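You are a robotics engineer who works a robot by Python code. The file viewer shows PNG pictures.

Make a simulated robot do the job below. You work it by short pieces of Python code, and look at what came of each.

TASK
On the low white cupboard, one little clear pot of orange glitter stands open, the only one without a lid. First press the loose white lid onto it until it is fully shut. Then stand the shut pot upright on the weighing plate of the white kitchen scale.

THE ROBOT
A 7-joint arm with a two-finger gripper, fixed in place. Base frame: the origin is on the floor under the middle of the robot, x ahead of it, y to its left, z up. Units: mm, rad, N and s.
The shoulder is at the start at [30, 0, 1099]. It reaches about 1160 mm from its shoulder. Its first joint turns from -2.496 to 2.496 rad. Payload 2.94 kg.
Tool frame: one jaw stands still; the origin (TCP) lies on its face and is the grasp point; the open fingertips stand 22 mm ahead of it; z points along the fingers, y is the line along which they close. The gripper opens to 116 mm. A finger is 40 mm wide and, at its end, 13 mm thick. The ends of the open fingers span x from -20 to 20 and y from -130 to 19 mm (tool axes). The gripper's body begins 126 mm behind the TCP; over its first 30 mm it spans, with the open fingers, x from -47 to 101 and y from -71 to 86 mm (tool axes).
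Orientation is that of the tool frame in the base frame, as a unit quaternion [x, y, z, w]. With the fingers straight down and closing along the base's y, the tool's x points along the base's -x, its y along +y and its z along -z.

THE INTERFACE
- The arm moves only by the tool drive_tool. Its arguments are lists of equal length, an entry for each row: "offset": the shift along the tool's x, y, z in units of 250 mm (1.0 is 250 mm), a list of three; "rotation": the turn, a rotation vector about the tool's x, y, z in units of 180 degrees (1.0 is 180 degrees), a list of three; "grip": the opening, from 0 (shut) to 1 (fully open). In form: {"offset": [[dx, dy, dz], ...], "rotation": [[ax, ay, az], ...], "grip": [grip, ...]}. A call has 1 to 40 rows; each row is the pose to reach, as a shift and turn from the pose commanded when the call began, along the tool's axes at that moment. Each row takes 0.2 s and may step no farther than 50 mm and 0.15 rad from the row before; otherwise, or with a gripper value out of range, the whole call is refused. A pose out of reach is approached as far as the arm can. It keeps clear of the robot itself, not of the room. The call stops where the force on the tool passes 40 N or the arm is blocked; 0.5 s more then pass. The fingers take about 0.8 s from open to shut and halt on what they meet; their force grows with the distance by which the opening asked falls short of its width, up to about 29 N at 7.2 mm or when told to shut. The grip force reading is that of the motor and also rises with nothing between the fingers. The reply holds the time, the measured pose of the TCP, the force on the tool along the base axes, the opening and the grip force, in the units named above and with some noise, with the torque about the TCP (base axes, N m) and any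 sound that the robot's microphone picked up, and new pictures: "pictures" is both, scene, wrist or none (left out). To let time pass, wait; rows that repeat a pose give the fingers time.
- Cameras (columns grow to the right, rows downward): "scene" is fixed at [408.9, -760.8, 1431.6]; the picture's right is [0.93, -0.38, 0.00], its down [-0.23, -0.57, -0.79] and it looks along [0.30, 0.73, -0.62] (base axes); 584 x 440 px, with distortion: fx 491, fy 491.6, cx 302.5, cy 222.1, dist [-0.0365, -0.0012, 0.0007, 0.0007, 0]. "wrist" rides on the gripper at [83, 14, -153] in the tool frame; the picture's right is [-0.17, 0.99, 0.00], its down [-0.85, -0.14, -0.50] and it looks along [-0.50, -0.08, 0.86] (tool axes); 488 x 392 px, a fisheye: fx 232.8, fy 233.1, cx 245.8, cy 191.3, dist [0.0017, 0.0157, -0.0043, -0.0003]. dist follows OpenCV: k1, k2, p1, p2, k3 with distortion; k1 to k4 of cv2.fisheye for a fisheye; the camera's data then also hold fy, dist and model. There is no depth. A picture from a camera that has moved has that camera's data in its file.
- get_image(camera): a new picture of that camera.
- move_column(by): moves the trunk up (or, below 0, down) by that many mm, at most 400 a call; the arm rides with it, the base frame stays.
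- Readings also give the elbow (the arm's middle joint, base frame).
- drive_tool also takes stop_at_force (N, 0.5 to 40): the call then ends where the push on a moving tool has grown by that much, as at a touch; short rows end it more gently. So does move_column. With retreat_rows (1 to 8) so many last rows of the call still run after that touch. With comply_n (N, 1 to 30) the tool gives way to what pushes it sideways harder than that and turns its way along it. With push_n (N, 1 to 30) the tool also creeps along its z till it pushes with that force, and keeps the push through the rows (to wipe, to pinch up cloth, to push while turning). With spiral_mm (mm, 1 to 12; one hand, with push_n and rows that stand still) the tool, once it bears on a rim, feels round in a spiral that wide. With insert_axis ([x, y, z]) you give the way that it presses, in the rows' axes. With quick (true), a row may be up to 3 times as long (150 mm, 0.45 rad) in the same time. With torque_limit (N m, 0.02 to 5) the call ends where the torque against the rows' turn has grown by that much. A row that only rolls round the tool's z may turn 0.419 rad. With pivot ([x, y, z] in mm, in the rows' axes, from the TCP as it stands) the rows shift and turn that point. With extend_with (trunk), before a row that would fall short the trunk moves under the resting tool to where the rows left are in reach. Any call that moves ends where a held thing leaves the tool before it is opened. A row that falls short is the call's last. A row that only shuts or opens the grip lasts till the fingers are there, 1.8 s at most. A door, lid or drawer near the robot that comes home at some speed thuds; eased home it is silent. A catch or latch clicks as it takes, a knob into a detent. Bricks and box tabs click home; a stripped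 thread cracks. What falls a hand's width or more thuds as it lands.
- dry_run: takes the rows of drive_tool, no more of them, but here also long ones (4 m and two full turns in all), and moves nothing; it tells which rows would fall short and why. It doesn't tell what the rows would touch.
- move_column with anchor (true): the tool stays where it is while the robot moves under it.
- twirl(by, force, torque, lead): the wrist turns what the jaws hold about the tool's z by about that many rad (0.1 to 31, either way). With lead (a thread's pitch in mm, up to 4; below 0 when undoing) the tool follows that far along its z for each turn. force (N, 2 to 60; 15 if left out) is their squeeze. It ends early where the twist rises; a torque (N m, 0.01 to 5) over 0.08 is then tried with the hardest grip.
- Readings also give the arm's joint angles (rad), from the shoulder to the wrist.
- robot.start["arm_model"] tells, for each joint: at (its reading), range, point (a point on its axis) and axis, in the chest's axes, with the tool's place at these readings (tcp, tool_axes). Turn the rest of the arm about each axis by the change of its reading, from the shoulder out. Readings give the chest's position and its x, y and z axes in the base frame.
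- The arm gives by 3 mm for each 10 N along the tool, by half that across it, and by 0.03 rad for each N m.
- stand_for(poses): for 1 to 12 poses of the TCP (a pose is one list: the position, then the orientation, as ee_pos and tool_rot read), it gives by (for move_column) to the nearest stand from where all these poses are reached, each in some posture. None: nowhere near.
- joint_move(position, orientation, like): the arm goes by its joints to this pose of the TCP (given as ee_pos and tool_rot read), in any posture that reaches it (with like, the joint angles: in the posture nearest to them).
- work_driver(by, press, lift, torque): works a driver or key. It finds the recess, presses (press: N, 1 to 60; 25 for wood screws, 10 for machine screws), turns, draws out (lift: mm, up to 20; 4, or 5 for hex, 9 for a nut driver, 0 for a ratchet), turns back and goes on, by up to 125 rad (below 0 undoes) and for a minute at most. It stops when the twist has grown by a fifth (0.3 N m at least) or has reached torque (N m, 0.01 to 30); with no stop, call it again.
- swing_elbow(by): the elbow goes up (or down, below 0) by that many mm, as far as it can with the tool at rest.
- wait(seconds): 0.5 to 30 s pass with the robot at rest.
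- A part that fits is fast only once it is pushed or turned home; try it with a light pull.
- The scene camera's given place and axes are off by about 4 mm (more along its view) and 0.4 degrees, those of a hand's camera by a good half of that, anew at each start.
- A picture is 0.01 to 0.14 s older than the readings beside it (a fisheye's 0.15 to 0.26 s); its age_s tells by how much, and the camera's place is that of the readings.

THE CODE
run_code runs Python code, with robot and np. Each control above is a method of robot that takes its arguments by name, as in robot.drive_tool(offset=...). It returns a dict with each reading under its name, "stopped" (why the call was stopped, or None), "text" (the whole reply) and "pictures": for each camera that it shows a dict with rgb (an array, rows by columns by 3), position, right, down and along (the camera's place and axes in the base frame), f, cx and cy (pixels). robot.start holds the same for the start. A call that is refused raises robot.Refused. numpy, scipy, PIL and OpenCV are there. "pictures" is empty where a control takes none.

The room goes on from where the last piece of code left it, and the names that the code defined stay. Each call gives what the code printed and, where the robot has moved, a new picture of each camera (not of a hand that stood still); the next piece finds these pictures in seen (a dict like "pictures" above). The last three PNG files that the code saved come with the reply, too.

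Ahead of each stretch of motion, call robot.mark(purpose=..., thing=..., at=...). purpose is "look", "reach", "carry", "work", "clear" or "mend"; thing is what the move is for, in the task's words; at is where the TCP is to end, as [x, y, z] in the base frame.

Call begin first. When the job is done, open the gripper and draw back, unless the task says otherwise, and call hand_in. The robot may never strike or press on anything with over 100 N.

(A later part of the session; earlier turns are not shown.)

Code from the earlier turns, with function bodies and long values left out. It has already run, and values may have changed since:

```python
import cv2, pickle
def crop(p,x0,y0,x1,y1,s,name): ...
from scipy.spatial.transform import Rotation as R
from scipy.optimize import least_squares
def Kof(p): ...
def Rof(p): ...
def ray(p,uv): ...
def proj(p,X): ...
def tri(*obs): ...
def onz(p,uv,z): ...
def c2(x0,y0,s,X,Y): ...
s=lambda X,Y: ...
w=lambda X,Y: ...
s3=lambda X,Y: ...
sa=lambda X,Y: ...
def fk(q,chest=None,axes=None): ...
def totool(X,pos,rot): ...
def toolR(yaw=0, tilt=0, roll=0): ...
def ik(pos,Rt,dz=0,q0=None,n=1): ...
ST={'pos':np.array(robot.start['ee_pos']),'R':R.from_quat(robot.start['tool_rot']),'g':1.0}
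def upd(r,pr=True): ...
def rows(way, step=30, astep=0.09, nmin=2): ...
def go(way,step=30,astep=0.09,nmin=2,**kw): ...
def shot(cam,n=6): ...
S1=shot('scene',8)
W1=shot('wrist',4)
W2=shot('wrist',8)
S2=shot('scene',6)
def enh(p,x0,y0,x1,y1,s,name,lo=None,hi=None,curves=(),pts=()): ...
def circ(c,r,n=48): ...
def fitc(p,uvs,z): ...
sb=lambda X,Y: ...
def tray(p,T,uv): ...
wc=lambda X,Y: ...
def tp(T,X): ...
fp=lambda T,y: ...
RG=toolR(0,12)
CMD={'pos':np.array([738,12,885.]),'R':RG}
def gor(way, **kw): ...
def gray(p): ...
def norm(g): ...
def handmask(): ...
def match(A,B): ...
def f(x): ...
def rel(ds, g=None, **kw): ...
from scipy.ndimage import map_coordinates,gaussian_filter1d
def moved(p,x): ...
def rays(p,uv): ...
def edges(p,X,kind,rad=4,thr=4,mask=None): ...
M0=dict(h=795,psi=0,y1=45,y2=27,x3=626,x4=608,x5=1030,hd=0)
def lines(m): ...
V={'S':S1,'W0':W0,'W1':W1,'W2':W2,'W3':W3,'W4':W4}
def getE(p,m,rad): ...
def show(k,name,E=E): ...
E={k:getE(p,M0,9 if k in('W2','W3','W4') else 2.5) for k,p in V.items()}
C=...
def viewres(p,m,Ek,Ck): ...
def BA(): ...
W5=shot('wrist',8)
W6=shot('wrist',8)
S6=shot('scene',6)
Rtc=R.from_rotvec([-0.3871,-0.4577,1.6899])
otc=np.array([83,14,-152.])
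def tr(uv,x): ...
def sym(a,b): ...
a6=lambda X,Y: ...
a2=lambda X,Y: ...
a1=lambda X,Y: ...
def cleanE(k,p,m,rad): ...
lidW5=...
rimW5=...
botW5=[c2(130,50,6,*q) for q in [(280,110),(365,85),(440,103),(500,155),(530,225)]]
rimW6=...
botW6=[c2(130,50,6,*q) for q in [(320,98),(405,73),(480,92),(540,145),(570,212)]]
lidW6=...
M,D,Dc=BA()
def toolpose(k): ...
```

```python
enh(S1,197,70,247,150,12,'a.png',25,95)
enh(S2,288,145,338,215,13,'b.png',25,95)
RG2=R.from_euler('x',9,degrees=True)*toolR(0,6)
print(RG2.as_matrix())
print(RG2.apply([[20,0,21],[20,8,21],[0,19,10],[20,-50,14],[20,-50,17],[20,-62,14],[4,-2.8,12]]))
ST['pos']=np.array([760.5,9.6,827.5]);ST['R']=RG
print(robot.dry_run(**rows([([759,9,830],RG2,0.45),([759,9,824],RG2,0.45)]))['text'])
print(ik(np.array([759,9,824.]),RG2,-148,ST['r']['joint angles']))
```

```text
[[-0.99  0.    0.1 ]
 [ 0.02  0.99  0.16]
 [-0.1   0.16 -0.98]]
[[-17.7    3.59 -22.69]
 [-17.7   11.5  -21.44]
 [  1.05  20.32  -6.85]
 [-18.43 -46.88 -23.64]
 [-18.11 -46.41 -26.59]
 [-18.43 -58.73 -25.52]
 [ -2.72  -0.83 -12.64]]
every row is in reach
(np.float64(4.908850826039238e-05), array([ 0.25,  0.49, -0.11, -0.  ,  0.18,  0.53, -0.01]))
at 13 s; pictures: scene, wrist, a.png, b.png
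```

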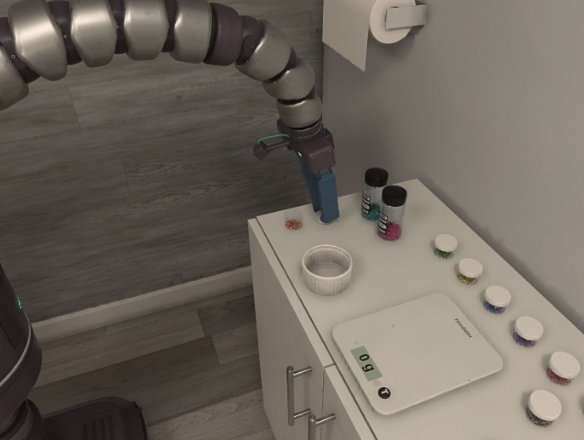

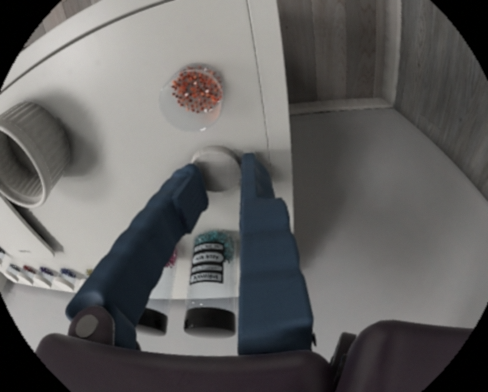

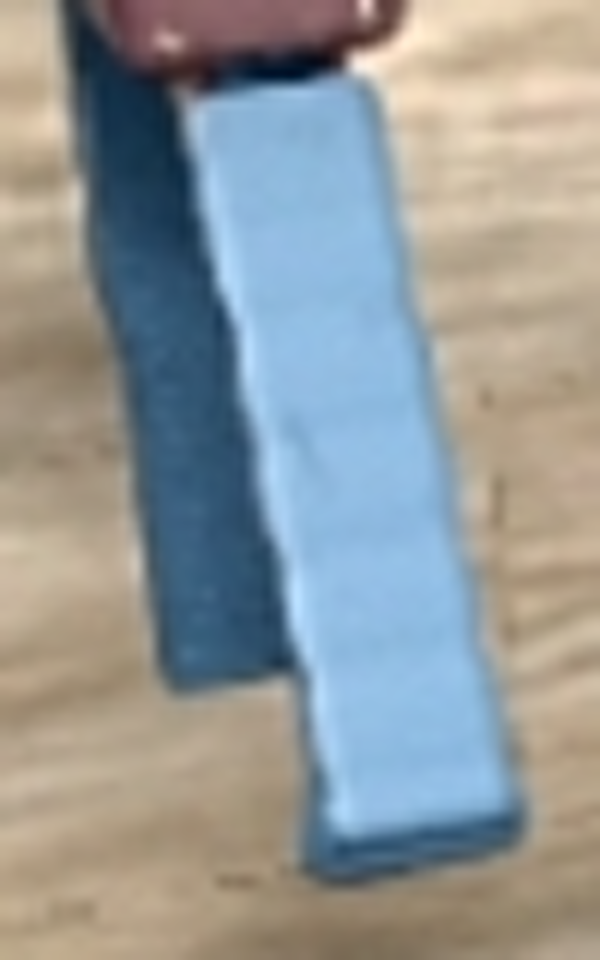

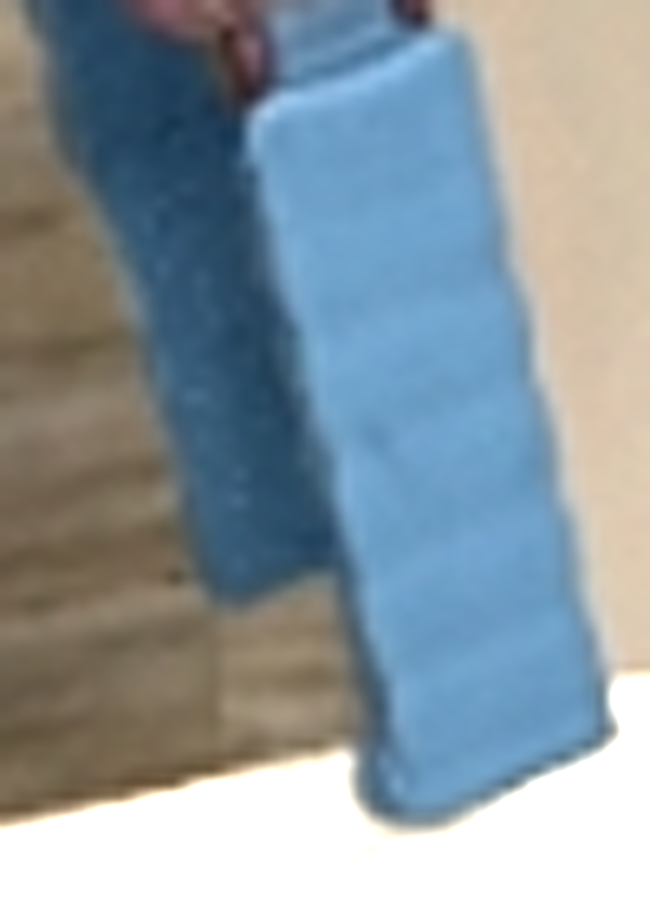

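```python
RG2=R.from_euler('x',7,degrees=True)*toolR(0,6)
robot.mark(purpose='mend',thing='loose white lid',at=[759,9,826])
CMD['pos']=np.array([761,9.4,827.3]);CMD['R']=RG
r=rel([[0,1.5,3.5],[0,1.5,4.5],[0,1.5,4.5]],g=np.array([31,42,52])/116)
if r['grip_width']>49:
    r=gor([([759,11,831],RG2,52/116)],astep=0.05,nmin=4,stop_at_force=4)
W7=shot('wrist',8);S7=shot('scene',6)
print(W7['position'])
enh(W7,130,50,290,230,6,'a.png',20,200)
enh(S7,270,170,360,245,11,'c.png',30,190)
```

```text
time: 13.9
ee_pos: [761.3, 11.3, 830.9]
tool_rot: [-0.001, 0.995, 0.001, 0.105]
wrist_force: [0.3, 0.4, 0.6]
wrist_torque: [-0.03, 0.03, 0.03]
grip_width: 52.3
grasp_force: 0.0
joint angles: [0.239, 0.393, -0.187, 0.168, 0.133, 0.353, 0.07]
elbow: [490.3, -1.5, 1228.7]
joints allow a turn about the tool's z of: [2.967, -3.142]
trunk travel left (down, up): [-129.0, 361.0]
chest position: [3.5, -0.7, 1034.1]
chest axes: [[1.0, 0.0, -0.0024], [0.0, 1.0, 0.0], [0.0024, 0.0, 1.0]]
time: 15.4
ee_pos: [758.8, 11.9, 829.4]
tool_rot: [0.002, 0.997, 0.063, 0.055]
wrist_force: [-0.1, -0.3, -0.4]
wrist_torque: [0.02, -0.01, 0.02]
grip_width: 52.3
grasp_force: 0.0
joint angles: [0.251, 0.436, -0.143, 0.098, 0.201, 0.44, -0.005]
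elbow: [506.1, -35.0, 1203.2]
joints allow a turn about the tool's z of: [3.142, -3.142]
trunk travel left (down, up): [-129.0, 361.0]
chest position: [3.6, -0.9, 1034.1]
chest axes: [[1.0, 0.0, -0.0025], [0.0, 1.0, 0.0002], [0.0025, -0.0002, 1.0]]
[660.2   7.  972.4]
at 15 s; pictures: scene, wrist, a.png, c.png
```

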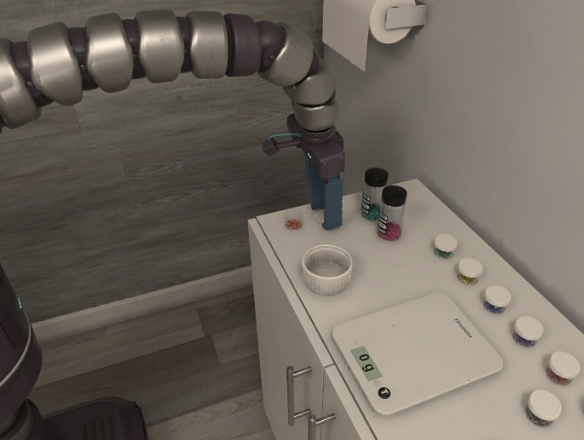

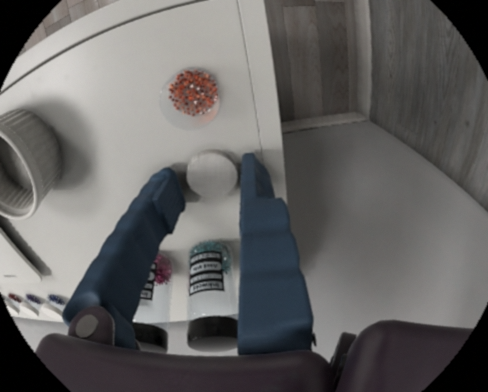

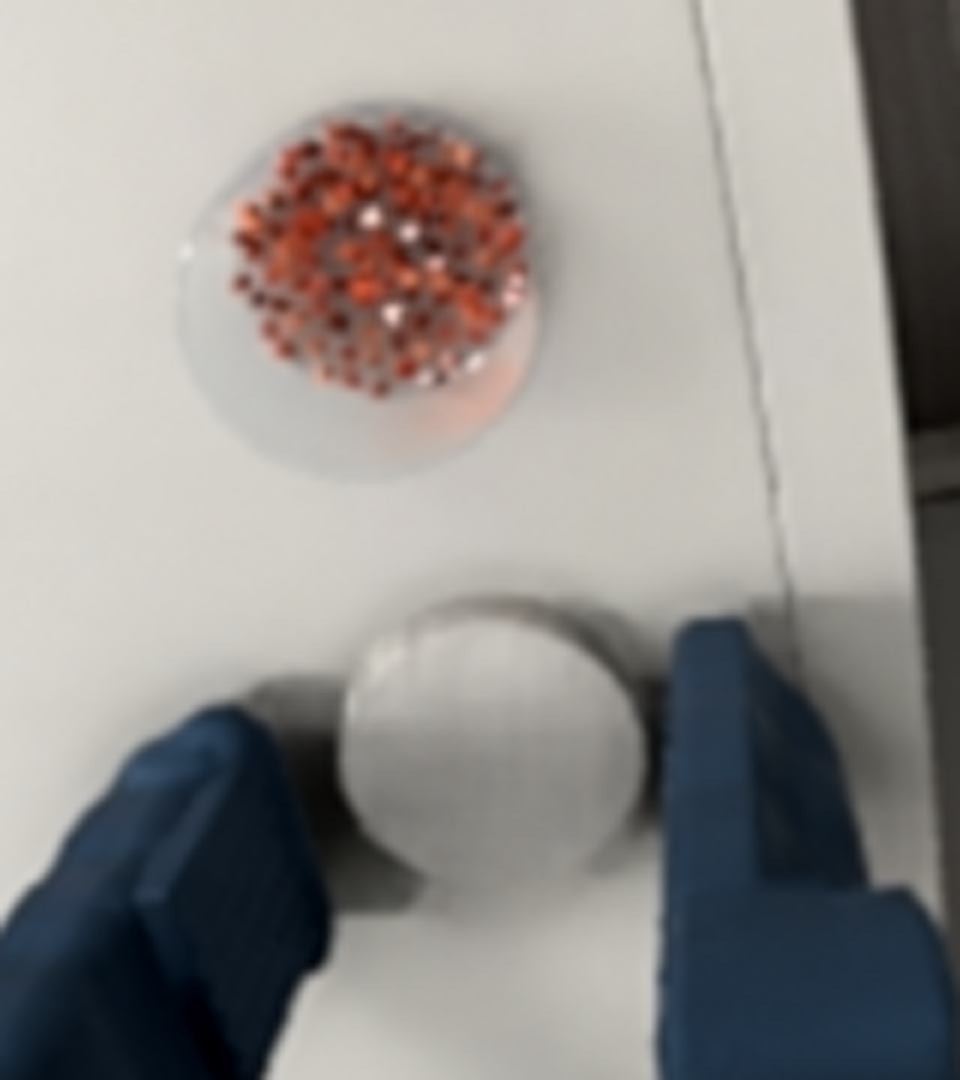

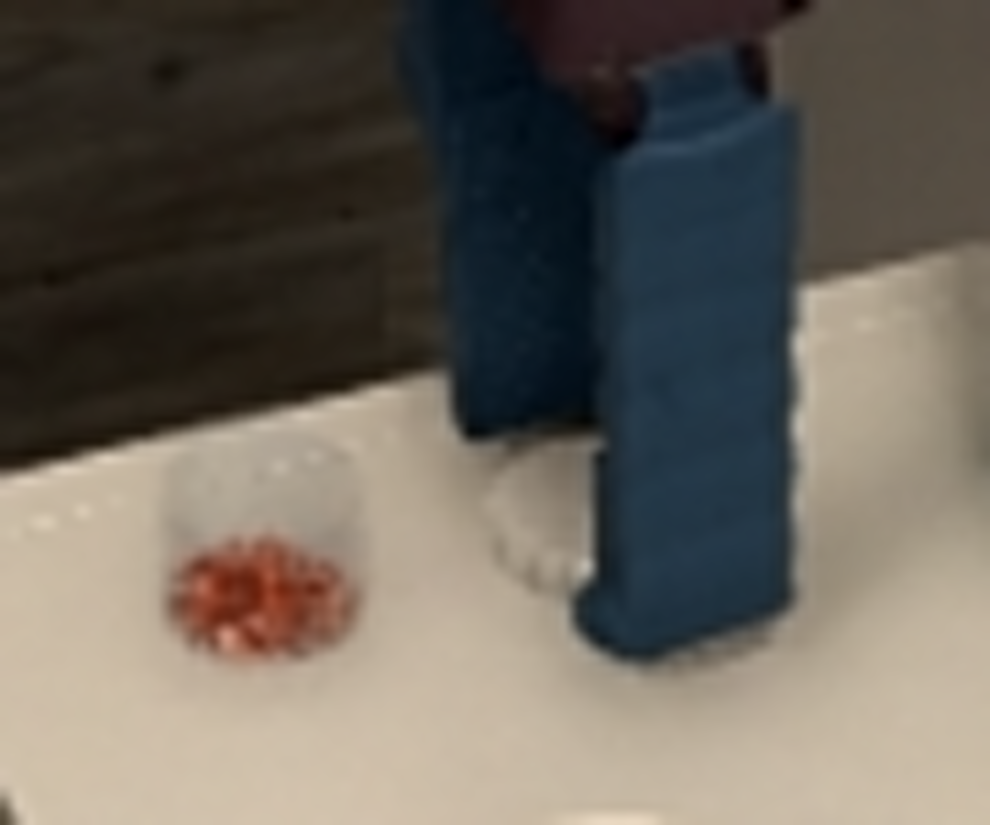

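```python
ds=[[0,-min(1.5,0.5*z),-z] for z in np.arange(1,10.1,1)]+[[0,-1.5,-9.7],[0,-1.5,-9.7]]
r=rel(ds,stop_at_force=2.5,retreat_rows=2)
W8=shot('wrist',8);S8=shot('scene',6)
print(W8['position'])
enh(W8,130,50,290,230,6,'a.png',20,200)
enh(S8,270,170,360,245,11,'c.png',30,190)
```

```text
time: 17.6
ee_pos: [760.0, 10.6, 826.7]
tool_rot: [0.002, 0.997, 0.063, 0.055]
wrist_force: [0.0, 0.0, 0.6]
wrist_torque: [-0.03, 0.01, -0.03]
grip_width: 52.3
grasp_force: 0.0
joint angles: [0.253, 0.438, -0.143, 0.098, 0.199, 0.438, -0.007]
elbow: [505.5, -33.7, 1202.9]
joints allow a turn about the tool's z of: [3.142, -3.142]
a touch in row 6; it went on from row 11
trunk travel left (down, up): [-129.0, 361.0]
chest position: [3.6, -0.9, 1034.1]
chest axes: [[1.0, 0.0, -0.0025], [0.0, 1.0, 0.0002], [0.0025, -0.0002, 1.0]]
[659.8   5.9 970.1]
at 18 s; pictures: scene, wrist, a.png, c.png
```

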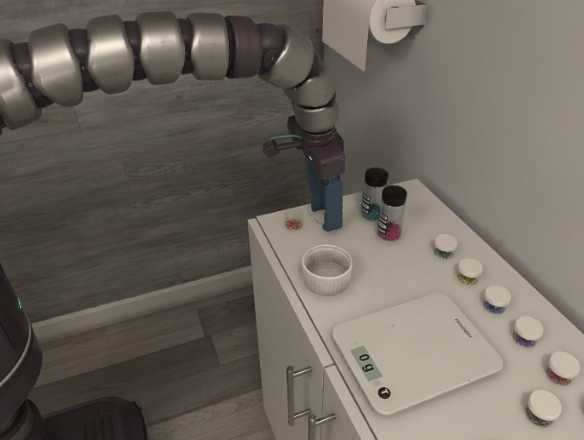

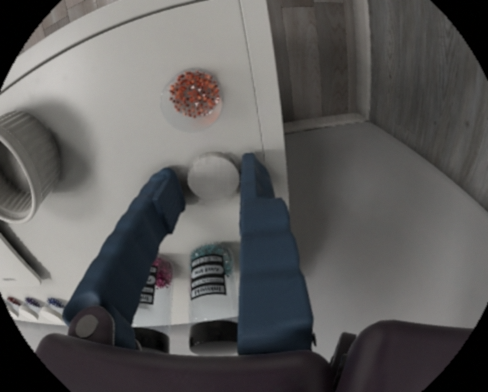

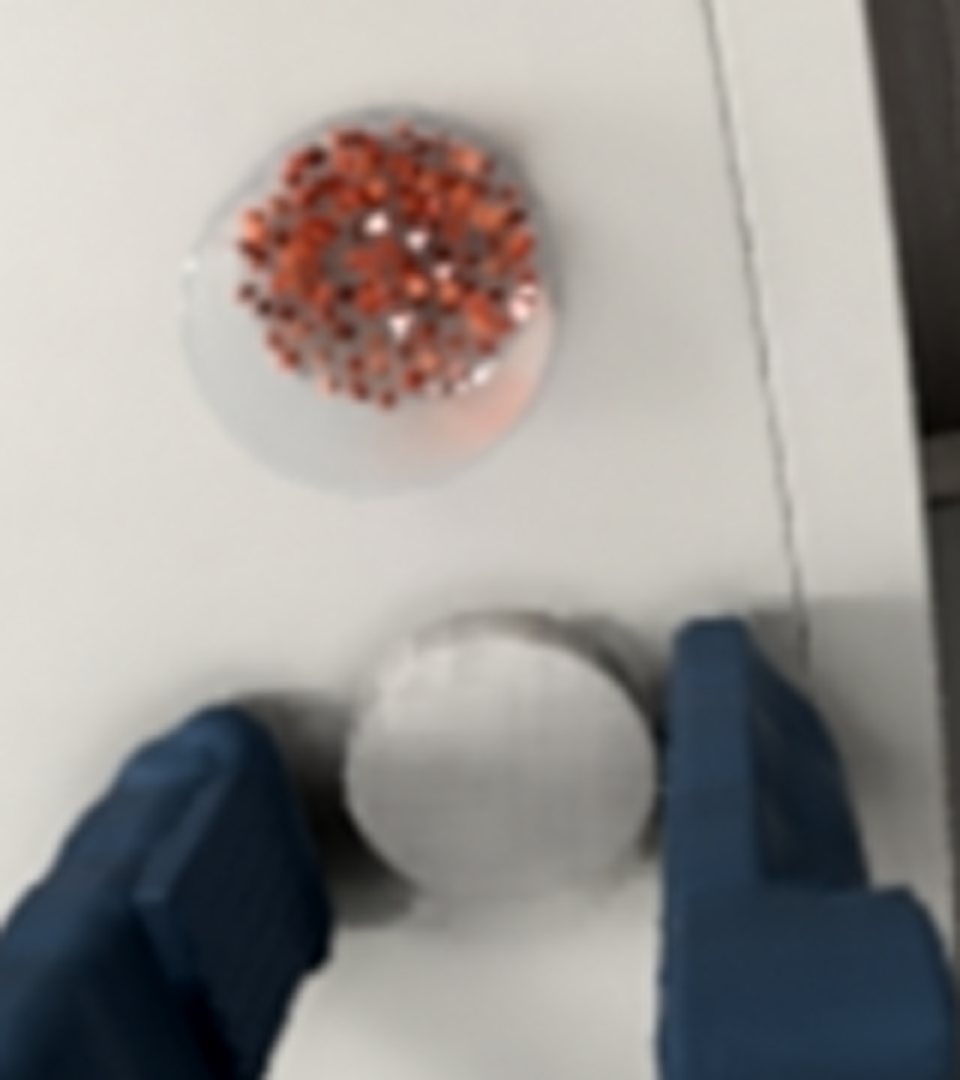

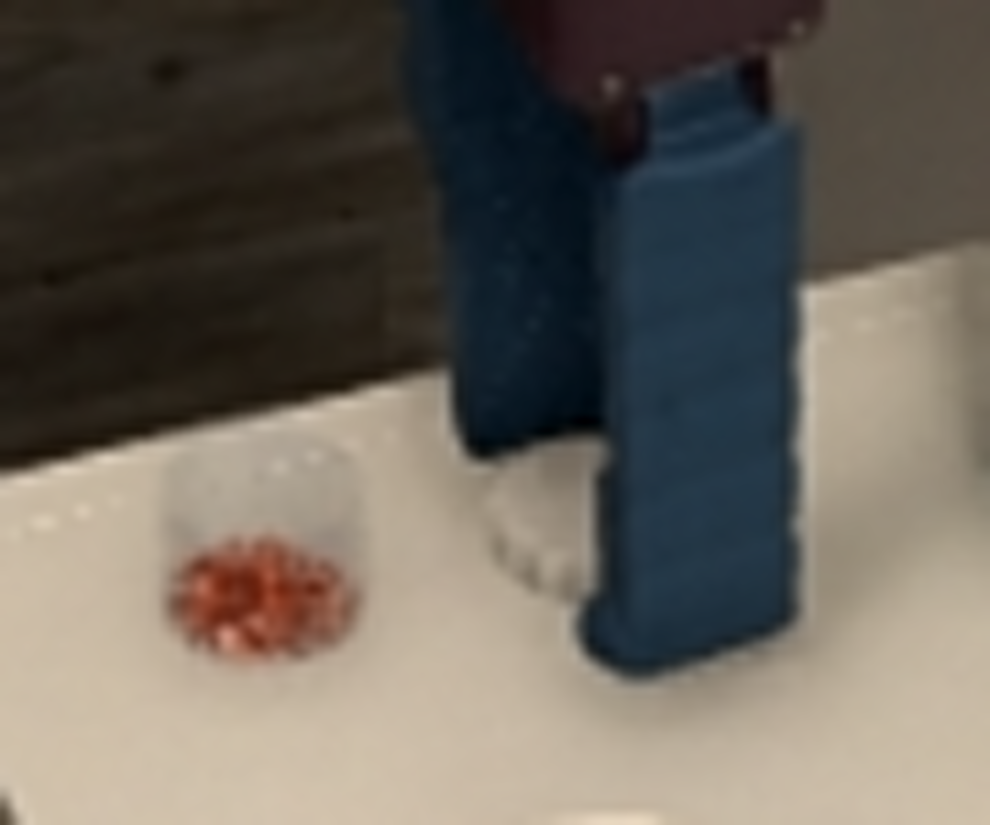

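```python
r=rel([[0,-1,0],[0,-1,0],[0,-1,0],[0,-1,0]],g=np.array([46,41,36,36])/116)
W9=shot('wrist',8);S9=shot('scene',6)
print(W9['position'])
enh(W9,130,50,290,230,6,'a.png',20,200)
enh(S9,270,170,360,245,11,'c.png',30,190)
```

```text
time: 18.9
ee_pos: [759.2, 11.0, 826.6]
tool_rot: [0.001, 0.997, 0.06, 0.054]
wrist_force: [0.2, -0.2, 2.0]
mean force: [0.06, -0.01, 1.51]
wrist_torque: [-0.05, 0.0, 0.0]
grip_width: 41.3
grasp_force: 17.2
joint angles: [0.251, 0.438, -0.143, 0.096, 0.195, 0.44, -0.005]
elbow: [505.5, -33.7, 1202.9]
joints allow a turn about the tool's z of: [3.142, -3.142]
trunk travel left (down, up): [-129.0, 361.0]
chest position: [3.5, -0.9, 1034.2]
chest axes: [[1.0, 0.0, -0.0024], [0.0, 1.0, 0.0002], [0.0024, -0.0002, 1.0]]
[660.9   4.5 970.2]
at 19 s; pictures: scene, wrist, a.png, c.png
```

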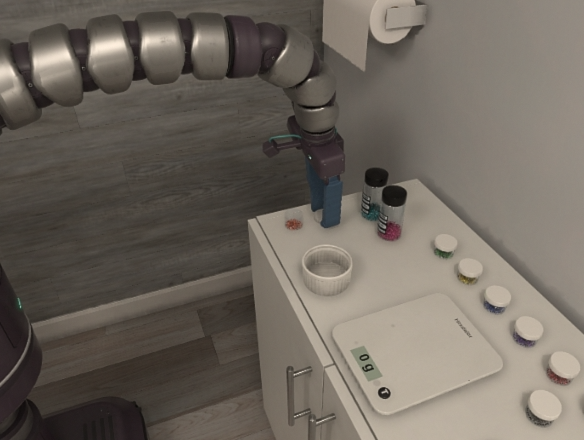

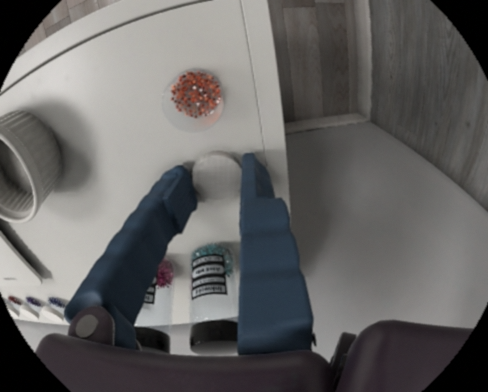

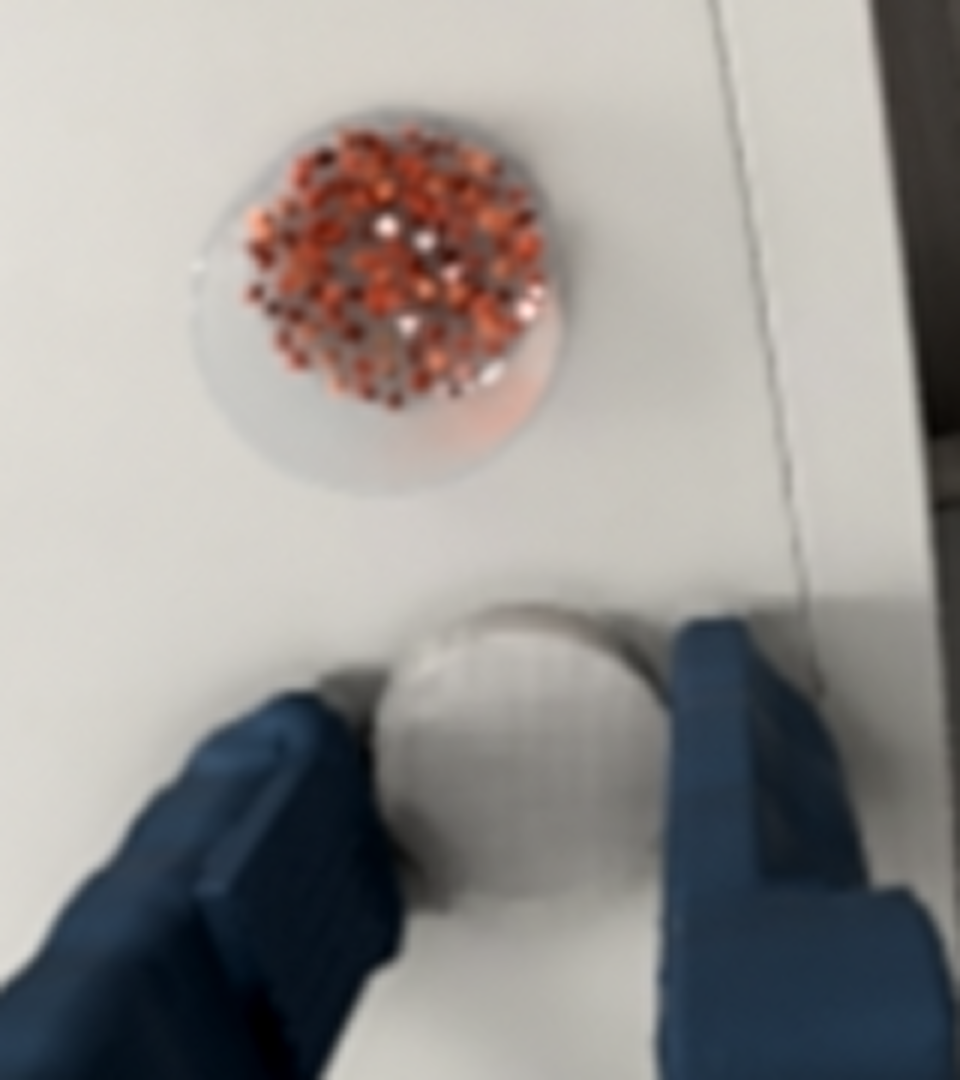

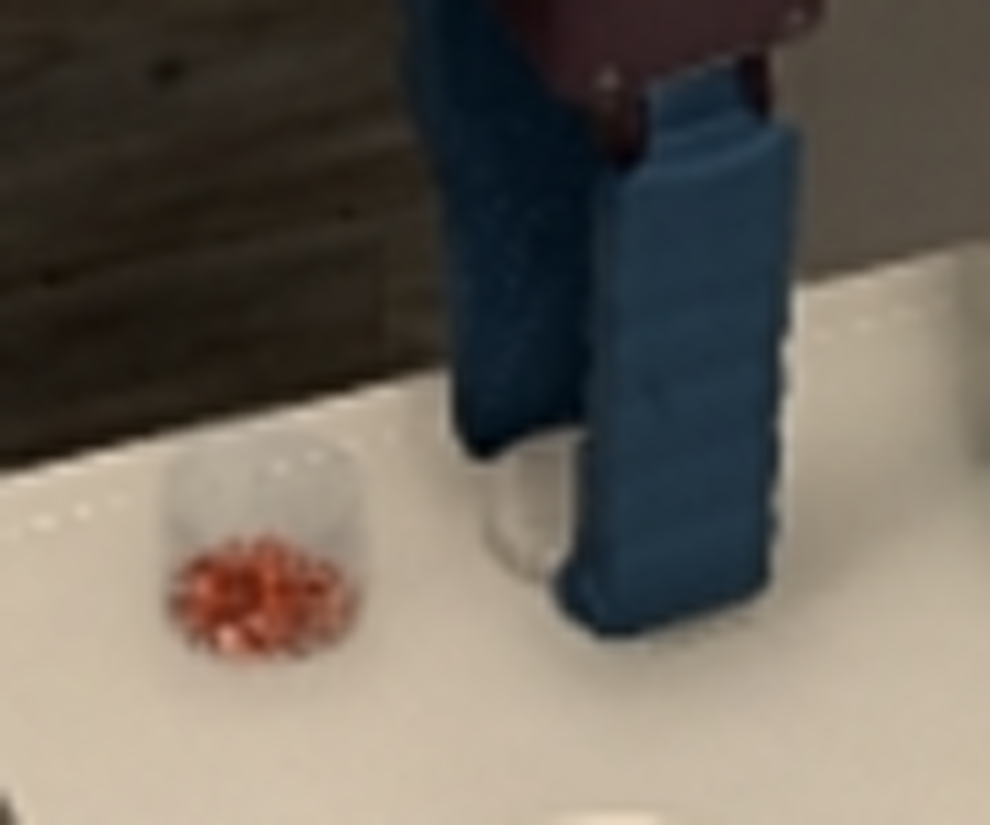

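```python
def cedge(p,c,r_,rad=2.0,thr=1.2,n=60,ang=None,sign=0,chan=None,mask=True,Rm=None):
    t=np.linspace(0,2*np.pi,n,endpoint=False) if ang is None else np.radians(np.linspace(ang[0],ang[1],n))
    U=np.c_[np.cos(t),np.sin(t),0*t]
    if Rm is not None:U=Rm.apply(U)
    uv=proj(p,c+r_*U);nn=proj(p,c+(r_+.5)*U)-uv;nn/=np.linalg.norm(nn,axis=1)[:,None]
    rgb=p['rgbf'];g=rgb.mean(2) if chan is None else rgb@np.array(chan);ts=np.arange(-rad-2,rad+2.01,.1);out=[]
    blue=cv2.dilate((((rgb[...,2]-rgb[...,0])>10)&(rgb[...,0]<80)).astype(np.uint8),np.ones((7,7)))
    for u,m_ in zip(uv,nn):
        if mask and blue[int(round(u[1])),int(round(u[0]))]:continue
        pr=map_coordinates(g,[u[1]+ts*m_[1],u[0]+ts*m_[0]],order=3);s_=gaussian_filter1d(pr,4,order=1)*10;s_=np.abs(s_) if sign==0 else sign*s_
        i=20+np.argmax(s_[20:-20])
        if s_[i]>thr and 20<i<len(ts)-21:out.append(u+ts[i]*m_)
    return np.array(out).reshape(-1,2)
def locate(p,Ck={},rad=5):
    x=Dc.copy()
    for it in range(2):
        e=cleanE('',moved(p,x),M,rad if it==0 else 2)
        x=least_squares(lambda x:np.r_[viewres(moved(p,x),M,e,Ck),(x-Dc)/[1,1,1,3,3,3]],x,loss='soft_l1',f_scale=1.5).x
    return x,e
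for k,p in (('W7',W7),('W8',W8),('W9',W9)):
    V[k]=p;D[k],E[k]=locate(p);C[k]={}
for it in range(2):
    for k in V:
        if k in('S','W0','W1'):continue
        p=moved(V[k],D[k]);pc=np.array([M['px'],M['py'],M['pz']])
        C[k]['rim']=cedge(p,pc,M['pr'],ang=(-125,40),n=20,sign=1,chan=[1.5,0,-0.5],thr=1)
        C[k]['bot']=cedge(p,np.r_[pc[:2],M['h']+1],M['br'],ang=(120,215),n=10,sign=1)
        if k in('W2','W3','W4','W5'): C[k]['lid']=np.vstack([C[k]['lid'][:13]])
    M0.update(M);M,D,Dc=BA()
for k,nm in(('W5','a.png'),('W9','b.png')):
    enh(moved(V[k],D[k]),140,55,260,210,7,nm,60,210,curves=[circ([M['px'],M['py'],M['pz']],M['pr']),circ([M['px'],M['py'],M['h']+1],M['br'])],pts=np.vstack([C[k]['rim'],C[k]['bot']]))
enh(W9,180,140,255,210,14,'c.png',30,200)
```

```text
{'h': '801.5±1.7', 'psi': '-0.5±2.4', 'y1': '48.2±1.5', 'y2': '29.9±1.5', 'x3': '624.9±1.6', 'x4': '606.3±1.6', 'x5': '1026.2±2.1', 'hd': '-1.3±0.4', 'lx': '756.3±1.7', 'ly': '-12.2±1.5', 'lz': '811.6±1.7', 'lr': '20.9±0.1', 'px': '689.7±1.6', 'py': '-12.2±1.5', 'pz': '829.7±1.8', 'pr': '19.6±0.2', 'br': '19.4±0.2'}
S [-3.91  0.24  0.25  4.29 -4.26  1.38] [ 404.99 -760.56 1431.85] 0.0630949044105446
W0 [ 1.04 -0.35  0.   -2.3   2.45  1.55] [ 535.84  303.15 1224.1 ] 0.08175041562253921
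W1 [ 0.47 -0.11  0.57 -3.31  4.89  2.14] [ 534.57  302.29 1074.57] 0.12671949616311246
W2 [-0.22 -0.59 -0.4  -2.42  5.19  2.  ] [ 625.88   25.51 1016.2 ] 0.20410252337495094
W3 [-0.32  0.09  5.13 -0.61  5.7   0.97] [651.88  24.19 976.03] 0.22789801999348133
W4 [ 2.32  0.04 -0.74 -1.44  4.75  3.68] [652.92  24.04 963.86] 0.17994571432943474
W5 [-1.5   0.86 -1.4  -2.32  4.22  1.02] [648.7   27.16 956.5 ] 0.20301933601513208
W6 [ 0.18 -0.13 -0.48 -3.28  4.3   2.13] [648.78  23.47 959.52] 0.1931663551604073
W7 [ 0.77 -0.14  0.68 -3.39 -1.48  1.88] [660.97   6.86 973.08] 0.2275671892329059
W8 [ 1.85 -0.52 -0.43  0.34  6.04  2.25] [661.65   5.38 969.67] 0.1710429262428022
W9 [0.46 0.62 0.08 0.39 4.26 2.69] [661.36   5.12 970.28] 0.21289217289774662
[ 0.47 -0.03 -0.04 -1.68  3.89  1.85]
{'h': '801.5±1.7', 'psi': '-0.5±2.4', 'y1': '48.2±1.5', 'y2': '29.9±1.5', 'x3': '624.9±1.6', 'x4': '606.3±1.6', 'x5': '1026.2±2.1', 'hd': '-1.3±0.4', 'lx': '756.3±1.7', 'ly': '-12.2±1.5', 'lz': '811.6±1.7', 'lr': '20.9±0.1', 'px': '689.6±1.6', 'py': '-12.2±1.5', 'pz': '829.7±1.8', 'pr': '19.7±0.2', 'br': '19.4±0.2'}
S [-3.9   0.23  0.27  4.29 -4.25  1.37] [ 405.   -760.57 1431.87] 0.06454189680358761
W0 [ 1.04 -0.35 -0.01 -2.38  2.48  1.54] [ 535.84  303.15 1224.09] 0.08148836516467856
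W1 [ 0.48 -0.11  0.57 -3.4   4.93  2.12] [ 534.58  302.29 1074.57] 0.12656233968132025
W2 [-0.28 -0.7  -0.38 -2.13  5.06  2.13] [ 625.82   25.4  1016.22] 0.2127402913188871
W3 [-0.25  0.15  5.14 -1.03  5.93  0.86] [651.95  24.25 976.04] 0.21889769730442538
W4 [ 2.37  0.11 -0.74 -1.89  4.94  3.52] [652.97  24.11 963.86] 0.19906569481012548
W5 [-1.5   0.8  -1.35 -2.23  4.27  1.1 ] [648.7   27.1  956.55] 0.19397091198859667
W6 [ 0.14 -0.16 -0.55 -3.29  4.09  2.1 ] [648.74  23.44 959.45] 0.1835054843037815
W7 [ 0.79 -0.1   0.67 -3.73 -1.39  1.88] [660.99   6.9  973.07] 0.22247015819572663
W8 [ 1.85 -0.51 -0.43  0.16  6.08  2.27] [661.65   5.39 969.67] 0.17130237850679
W9 [0.47 0.6  0.1  0.33 4.31 2.71] [661.37   5.1  970.3 ] 0.20493624185598483
[ 0.47 -0.03 -0.04 -1.8   3.92  1.84]
at 19 s; pictures: a.png, b.png, c.png
```

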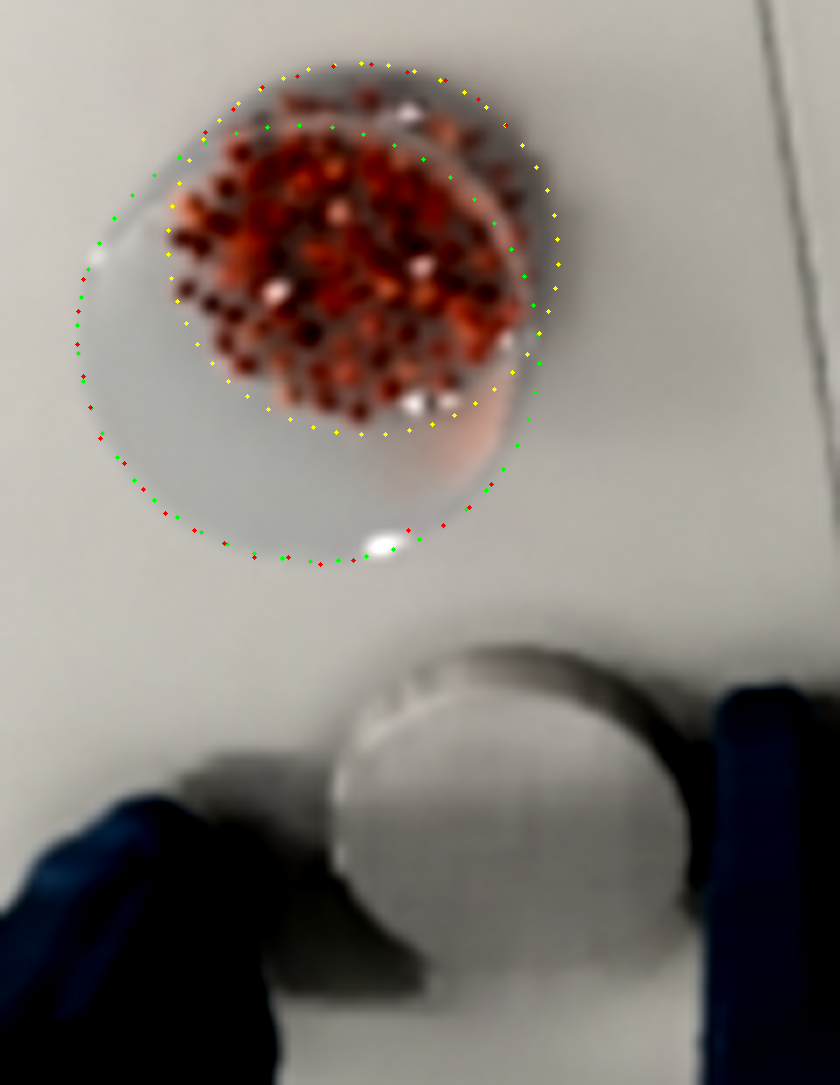

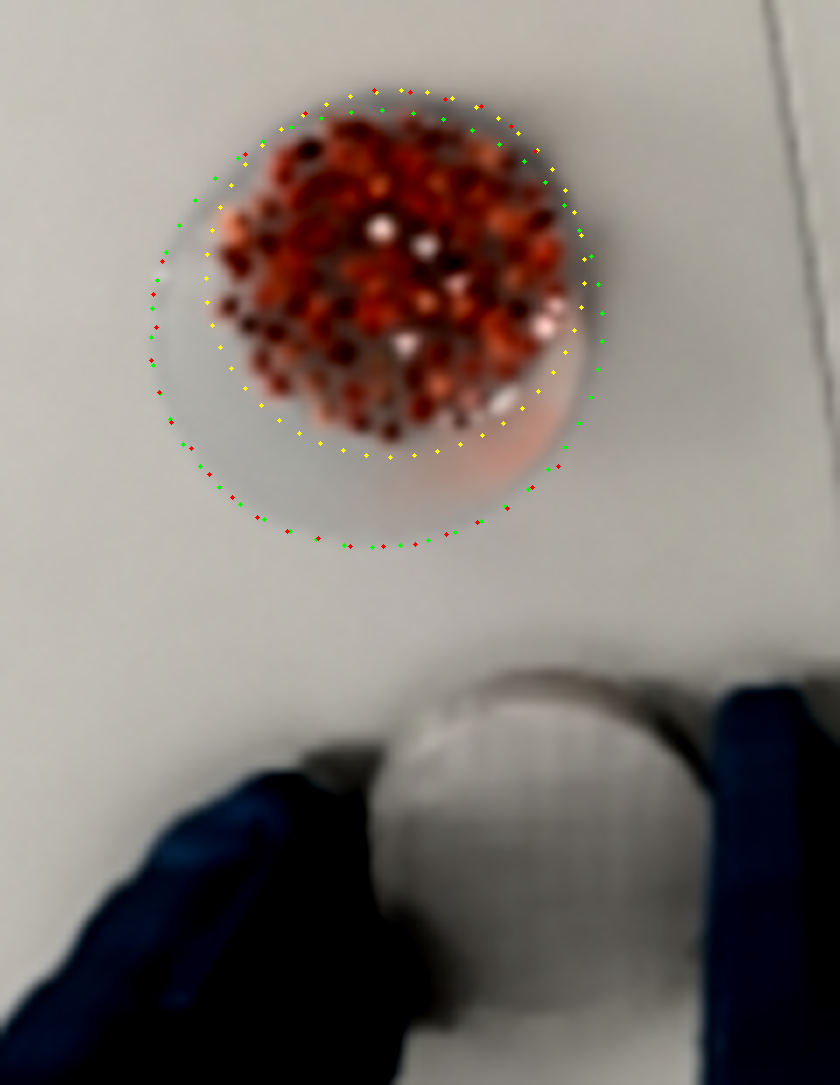

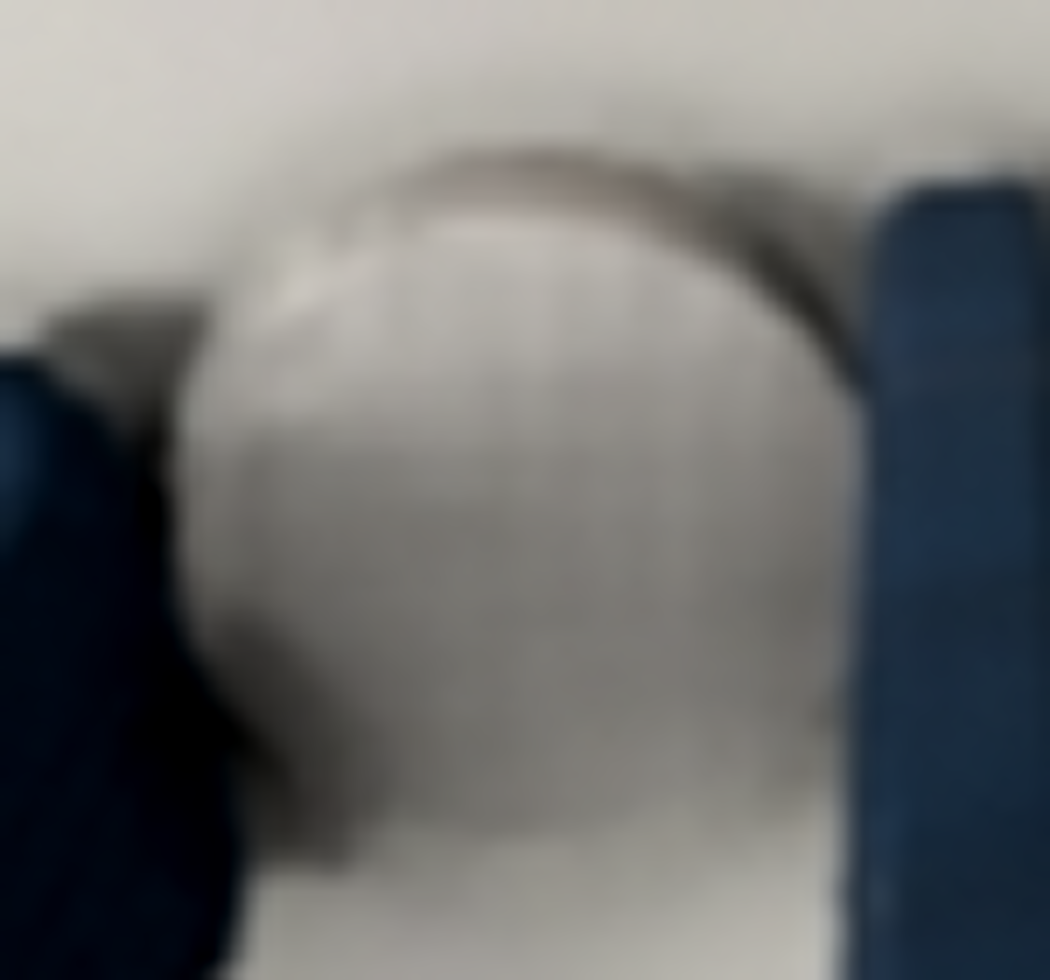

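```python
lidW9=[c2(180,140,14,*q) for q in [(167,480),(178,590),(215,680),(400,820),(500,838),(620,825),(850,385),(770,290),(660,228),(520,205),(410,222),(310,272),(200,370)]]
lidbW9=[c2(180,140,14,*q) for q in [(330,205),(420,162),(520,145),(620,158),(700,185),(780,240),(850,315)]]
W9c=moved(W9,D['W9']);c_,e_=fitc(W9c,lidW9,M['lz']);print(c_,e_,fitc(W9c,lidbW9,M['h']))
lid9=np.r_[c_[:2],M['lz']];LIDC=Rof(W9c).T@(lid9-W9c['position']);LIDN=Rof(W9c).T@[0,0,1]
print(toolpose('W9'))
dxy=np.array([689.5,-12.2])-lid9[:2];print(dxy)
robot.mark(purpose='carry',thing='loose white lid',at=[759.5+dxy[0],10.5+dxy[1],854])
r=rel([[0,0,0]],g=33.5/116)
if r['grip_width']>39:
    CMD['pos']=np.array([759.5,10.5,826.3]);p=CMD['pos'].copy()
    r=gor([(p+[0,0,18],RG2,ST['g']),(p+[-18,0,38],RG2,ST['g']),(p+[dxy[0]+8,dxy[1],38],RG2,ST['g']),(p+[dxy[0],dxy[1],35],RG2,ST['g'])],step=11)
W10=shot('wrist',8);S10=shot('scene',6)
print(W10['position'])
enh(W10,170,130,265,225,11,'a.png',30,200)
enh(S10,260,170,350,245,11,'c.png',30,190)
```

```text
[756.2  -11.52  20.78] 0.5441267606747289 (array([758.  , -11.57,  21.52]), np.float64(0.2158508693139396))
(array([759.17,   9.06, 826.74]), array([123.51, 109.11,   8.9 ]))
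[-66.7   -0.68]
time: 19.4
ee_pos: [759.2, 11.1, 826.4]
tool_rot: [0.001, 0.997, 0.059, 0.054]
wrist_force: [-1.3, 0.3, 1.1]
mean force: [0.4, -0.18, 2.04]
wrist_torque: [-0.06, -0.03, 0.0]
grip_width: 41.3
grasp_force: 28.0
joint angles: [0.251, 0.438, -0.143, 0.096, 0.192, 0.44, -0.003]
elbow: [508.5, -34.9, 1201.7]
joints allow a turn about the tool's z of: [3.142, -3.142]
trunk travel left (down, up): [-129.0, 361.0]
chest position: [3.5, -0.9, 1034.1]
chest axes: [[1.0, 0.0, -0.0024], [0.0, 1.0, 0.0002], [0.0024, -0.0002, 1.0]]
time: 21.4
ee_pos: [717.0, 9.4, 866.3]
tool_rot: [0.002, 0.997, 0.062, 0.055]
wrist_force: [-0.6, 1.0, 0.6]
wrist_torque: [-0.03, -0.05, 0.0]
grip_width: 31.5
grasp_force: 0.0
joint angles: [0.25, 0.358, -0.147, 0.194, 0.281, 0.393, -0.073]
elbow: [475.8, -25.2, 1266.8]
joints allow a turn about the tool's z of: [3.142, -3.142]
trunk travel left (down, up): [-129.0, 361.0]
chest position: [3.4, -0.9, 1034.1]
chest axes: [[1.0, 0.0, -0.0023], [0.0, 1.0, 0.0002], [0.0023, -0.0002, 1.0]]
stopped in row 9: the held thing left the tool; the commanded pose is now the measured one
[ 617.9    4.8 1008.2]
at 21 s; pictures: scene, wrist, a.png, c.png
```

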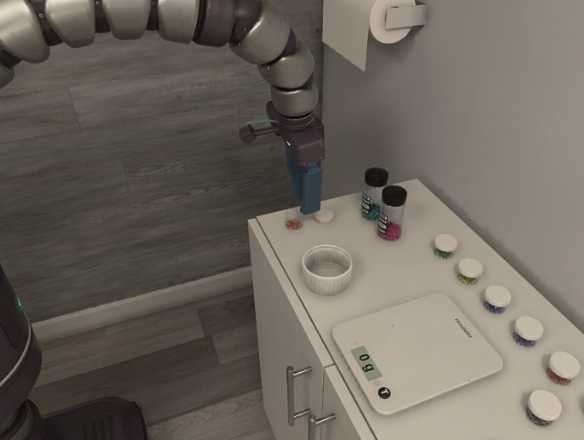

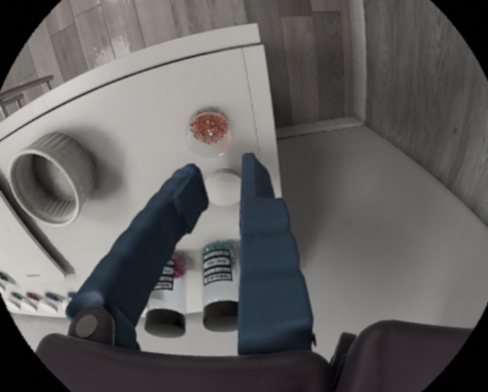

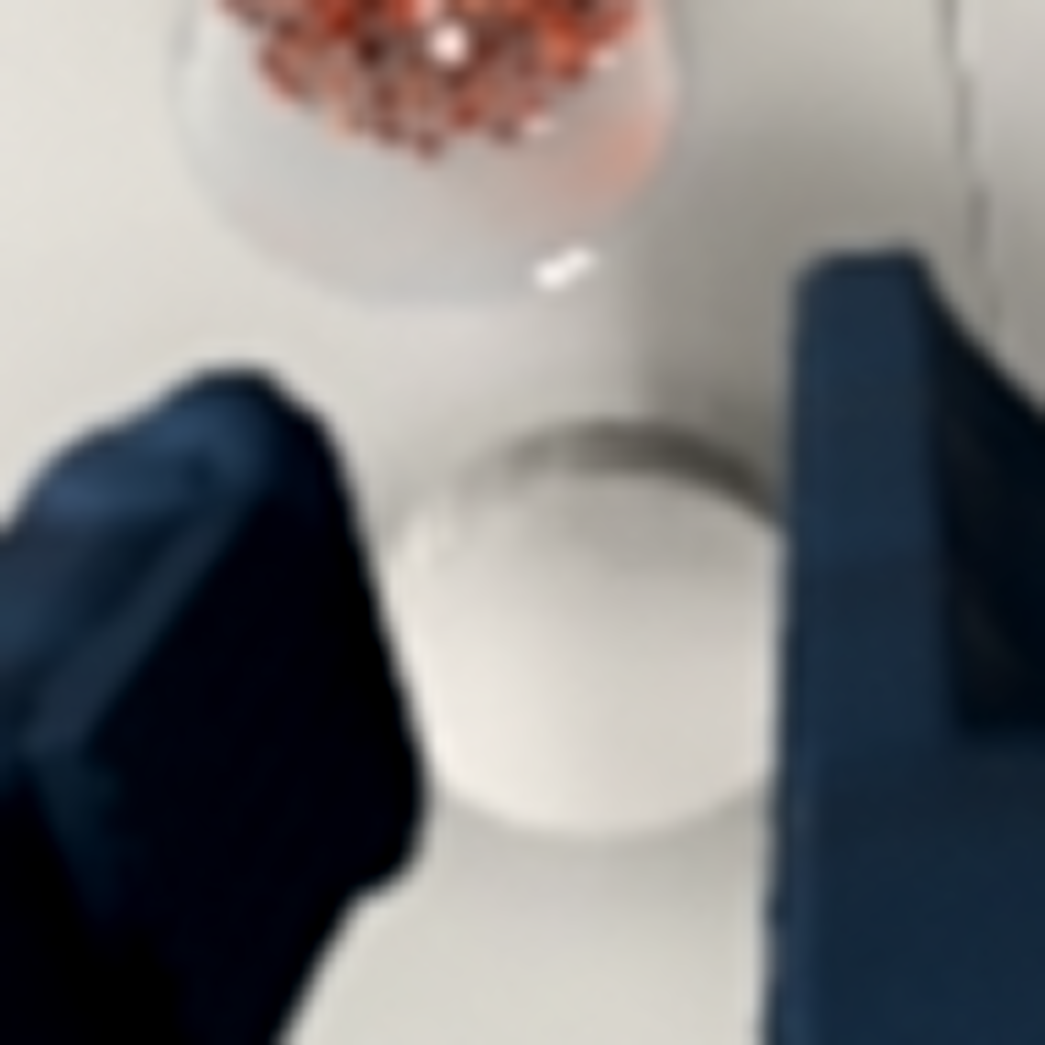

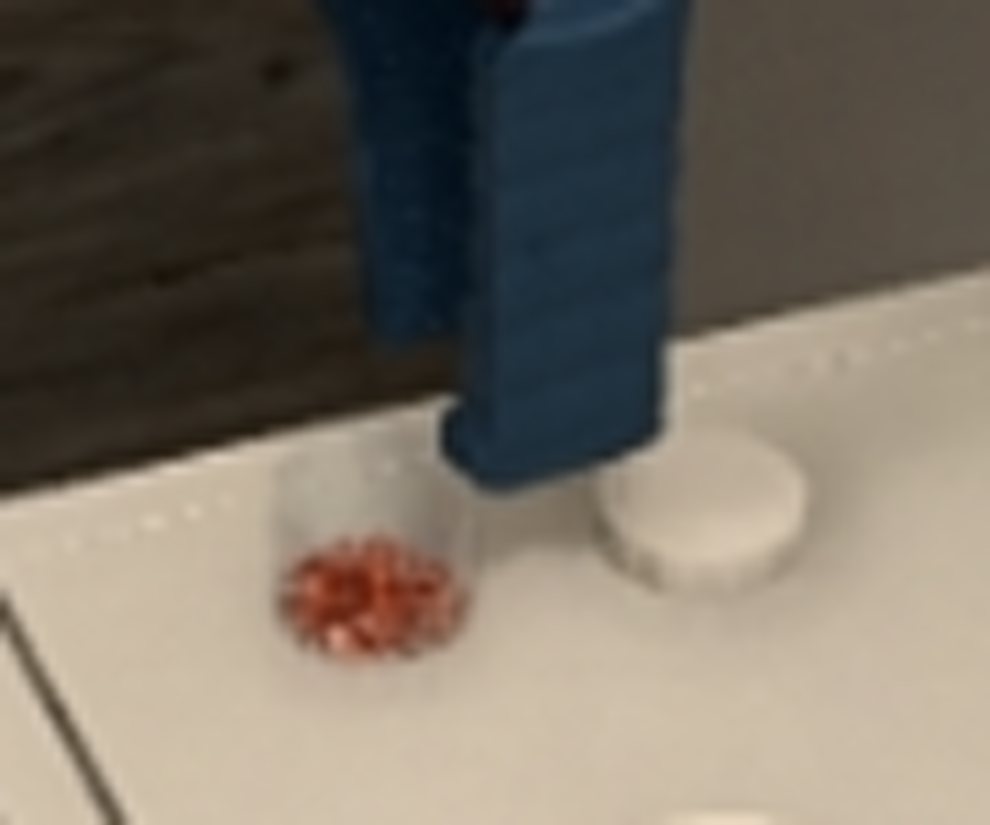

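```python
def locate2(p,pot=True):
    x,e=locate(p);Ck={}
    if pot:
        for it in range(2):
            q=moved(p,x);pc=np.array([M['px'],M['py'],M['pz']])
            Ck={'rim':cedge(q,pc,M['pr'],ang=(-125,40),n=20,sign=1,chan=[1.5,0,-0.5],thr=1),'bot':cedge(q,np.r_[pc[:2],M['h']+1],M['br'],ang=(120,215),n=10,sign=1)}
            if pot=='bot':Ck.pop('rim')
            x=least_squares(lambda x:np.r_[viewres(moved(p,x),M,e,Ck),(x-Dc)/[1,1,1,3,3,3]],x,loss='soft_l1',f_scale=1.5).x
    q=moved(p,x);Rt=R.from_matrix(Rof(q))*Rtc.inv();q['tcp']=q['position']-Rt.apply(otc);q['Rt']=Rt;q['x']=x
    print('corr',x,'tcp',q['tcp'],'rot vs cmd',(Rt*CMD['R'].inv()).as_rotvec()*1000);return q
W10c=locate2(W10)
lidW10=[c2(170,130,11,*q) for q in [(440,790),(510,825),(600,838),(690,822),(765,778),(775,530),(700,487),(610,470),(520,485),(440,540)]]
print(fitc(W10c,lidW10,M['lz']))
Sc=moved(S10,D['S'])
print(fitc(Sc,[c2(260,170,11,*q) for q in [(600,497),(625,540),(705,563),(780,540),(808,495),(780,448),(705,426)]],M['lz']))
enh(W10c,170,130,265,225,11,'a.png',30,200,curves=[circ([757.5,-12,M['lz']],20.9),circ([757.5,-12,M['h']],20.9)])
RG3=R.from_euler('x',6,degrees=True)*toolR(0,6)
ST['pos']=np.array([717,9.4,866.]);ST['R']=RG2
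print(robot.dry_run(**rows([([766,10,840],RG3,0.45),([766,10,823],RG3,0.45)]))['text'])
```

```text
corr [ 4.75  1.07 -0.27 -6.66  2.81  2.33] tcp [721.16   8.9  864.83] rot vs cmd [-4.53 -0.57  2.12]
(array([757.06, -11.97,  20.79]), np.float64(0.3711783884880866))
(array([757.05, -12.07,  20.9 ]), np.float64(1.1723067088120018))
every row is in reach
at 21 s; pictures: scene, wrist, a.png
```

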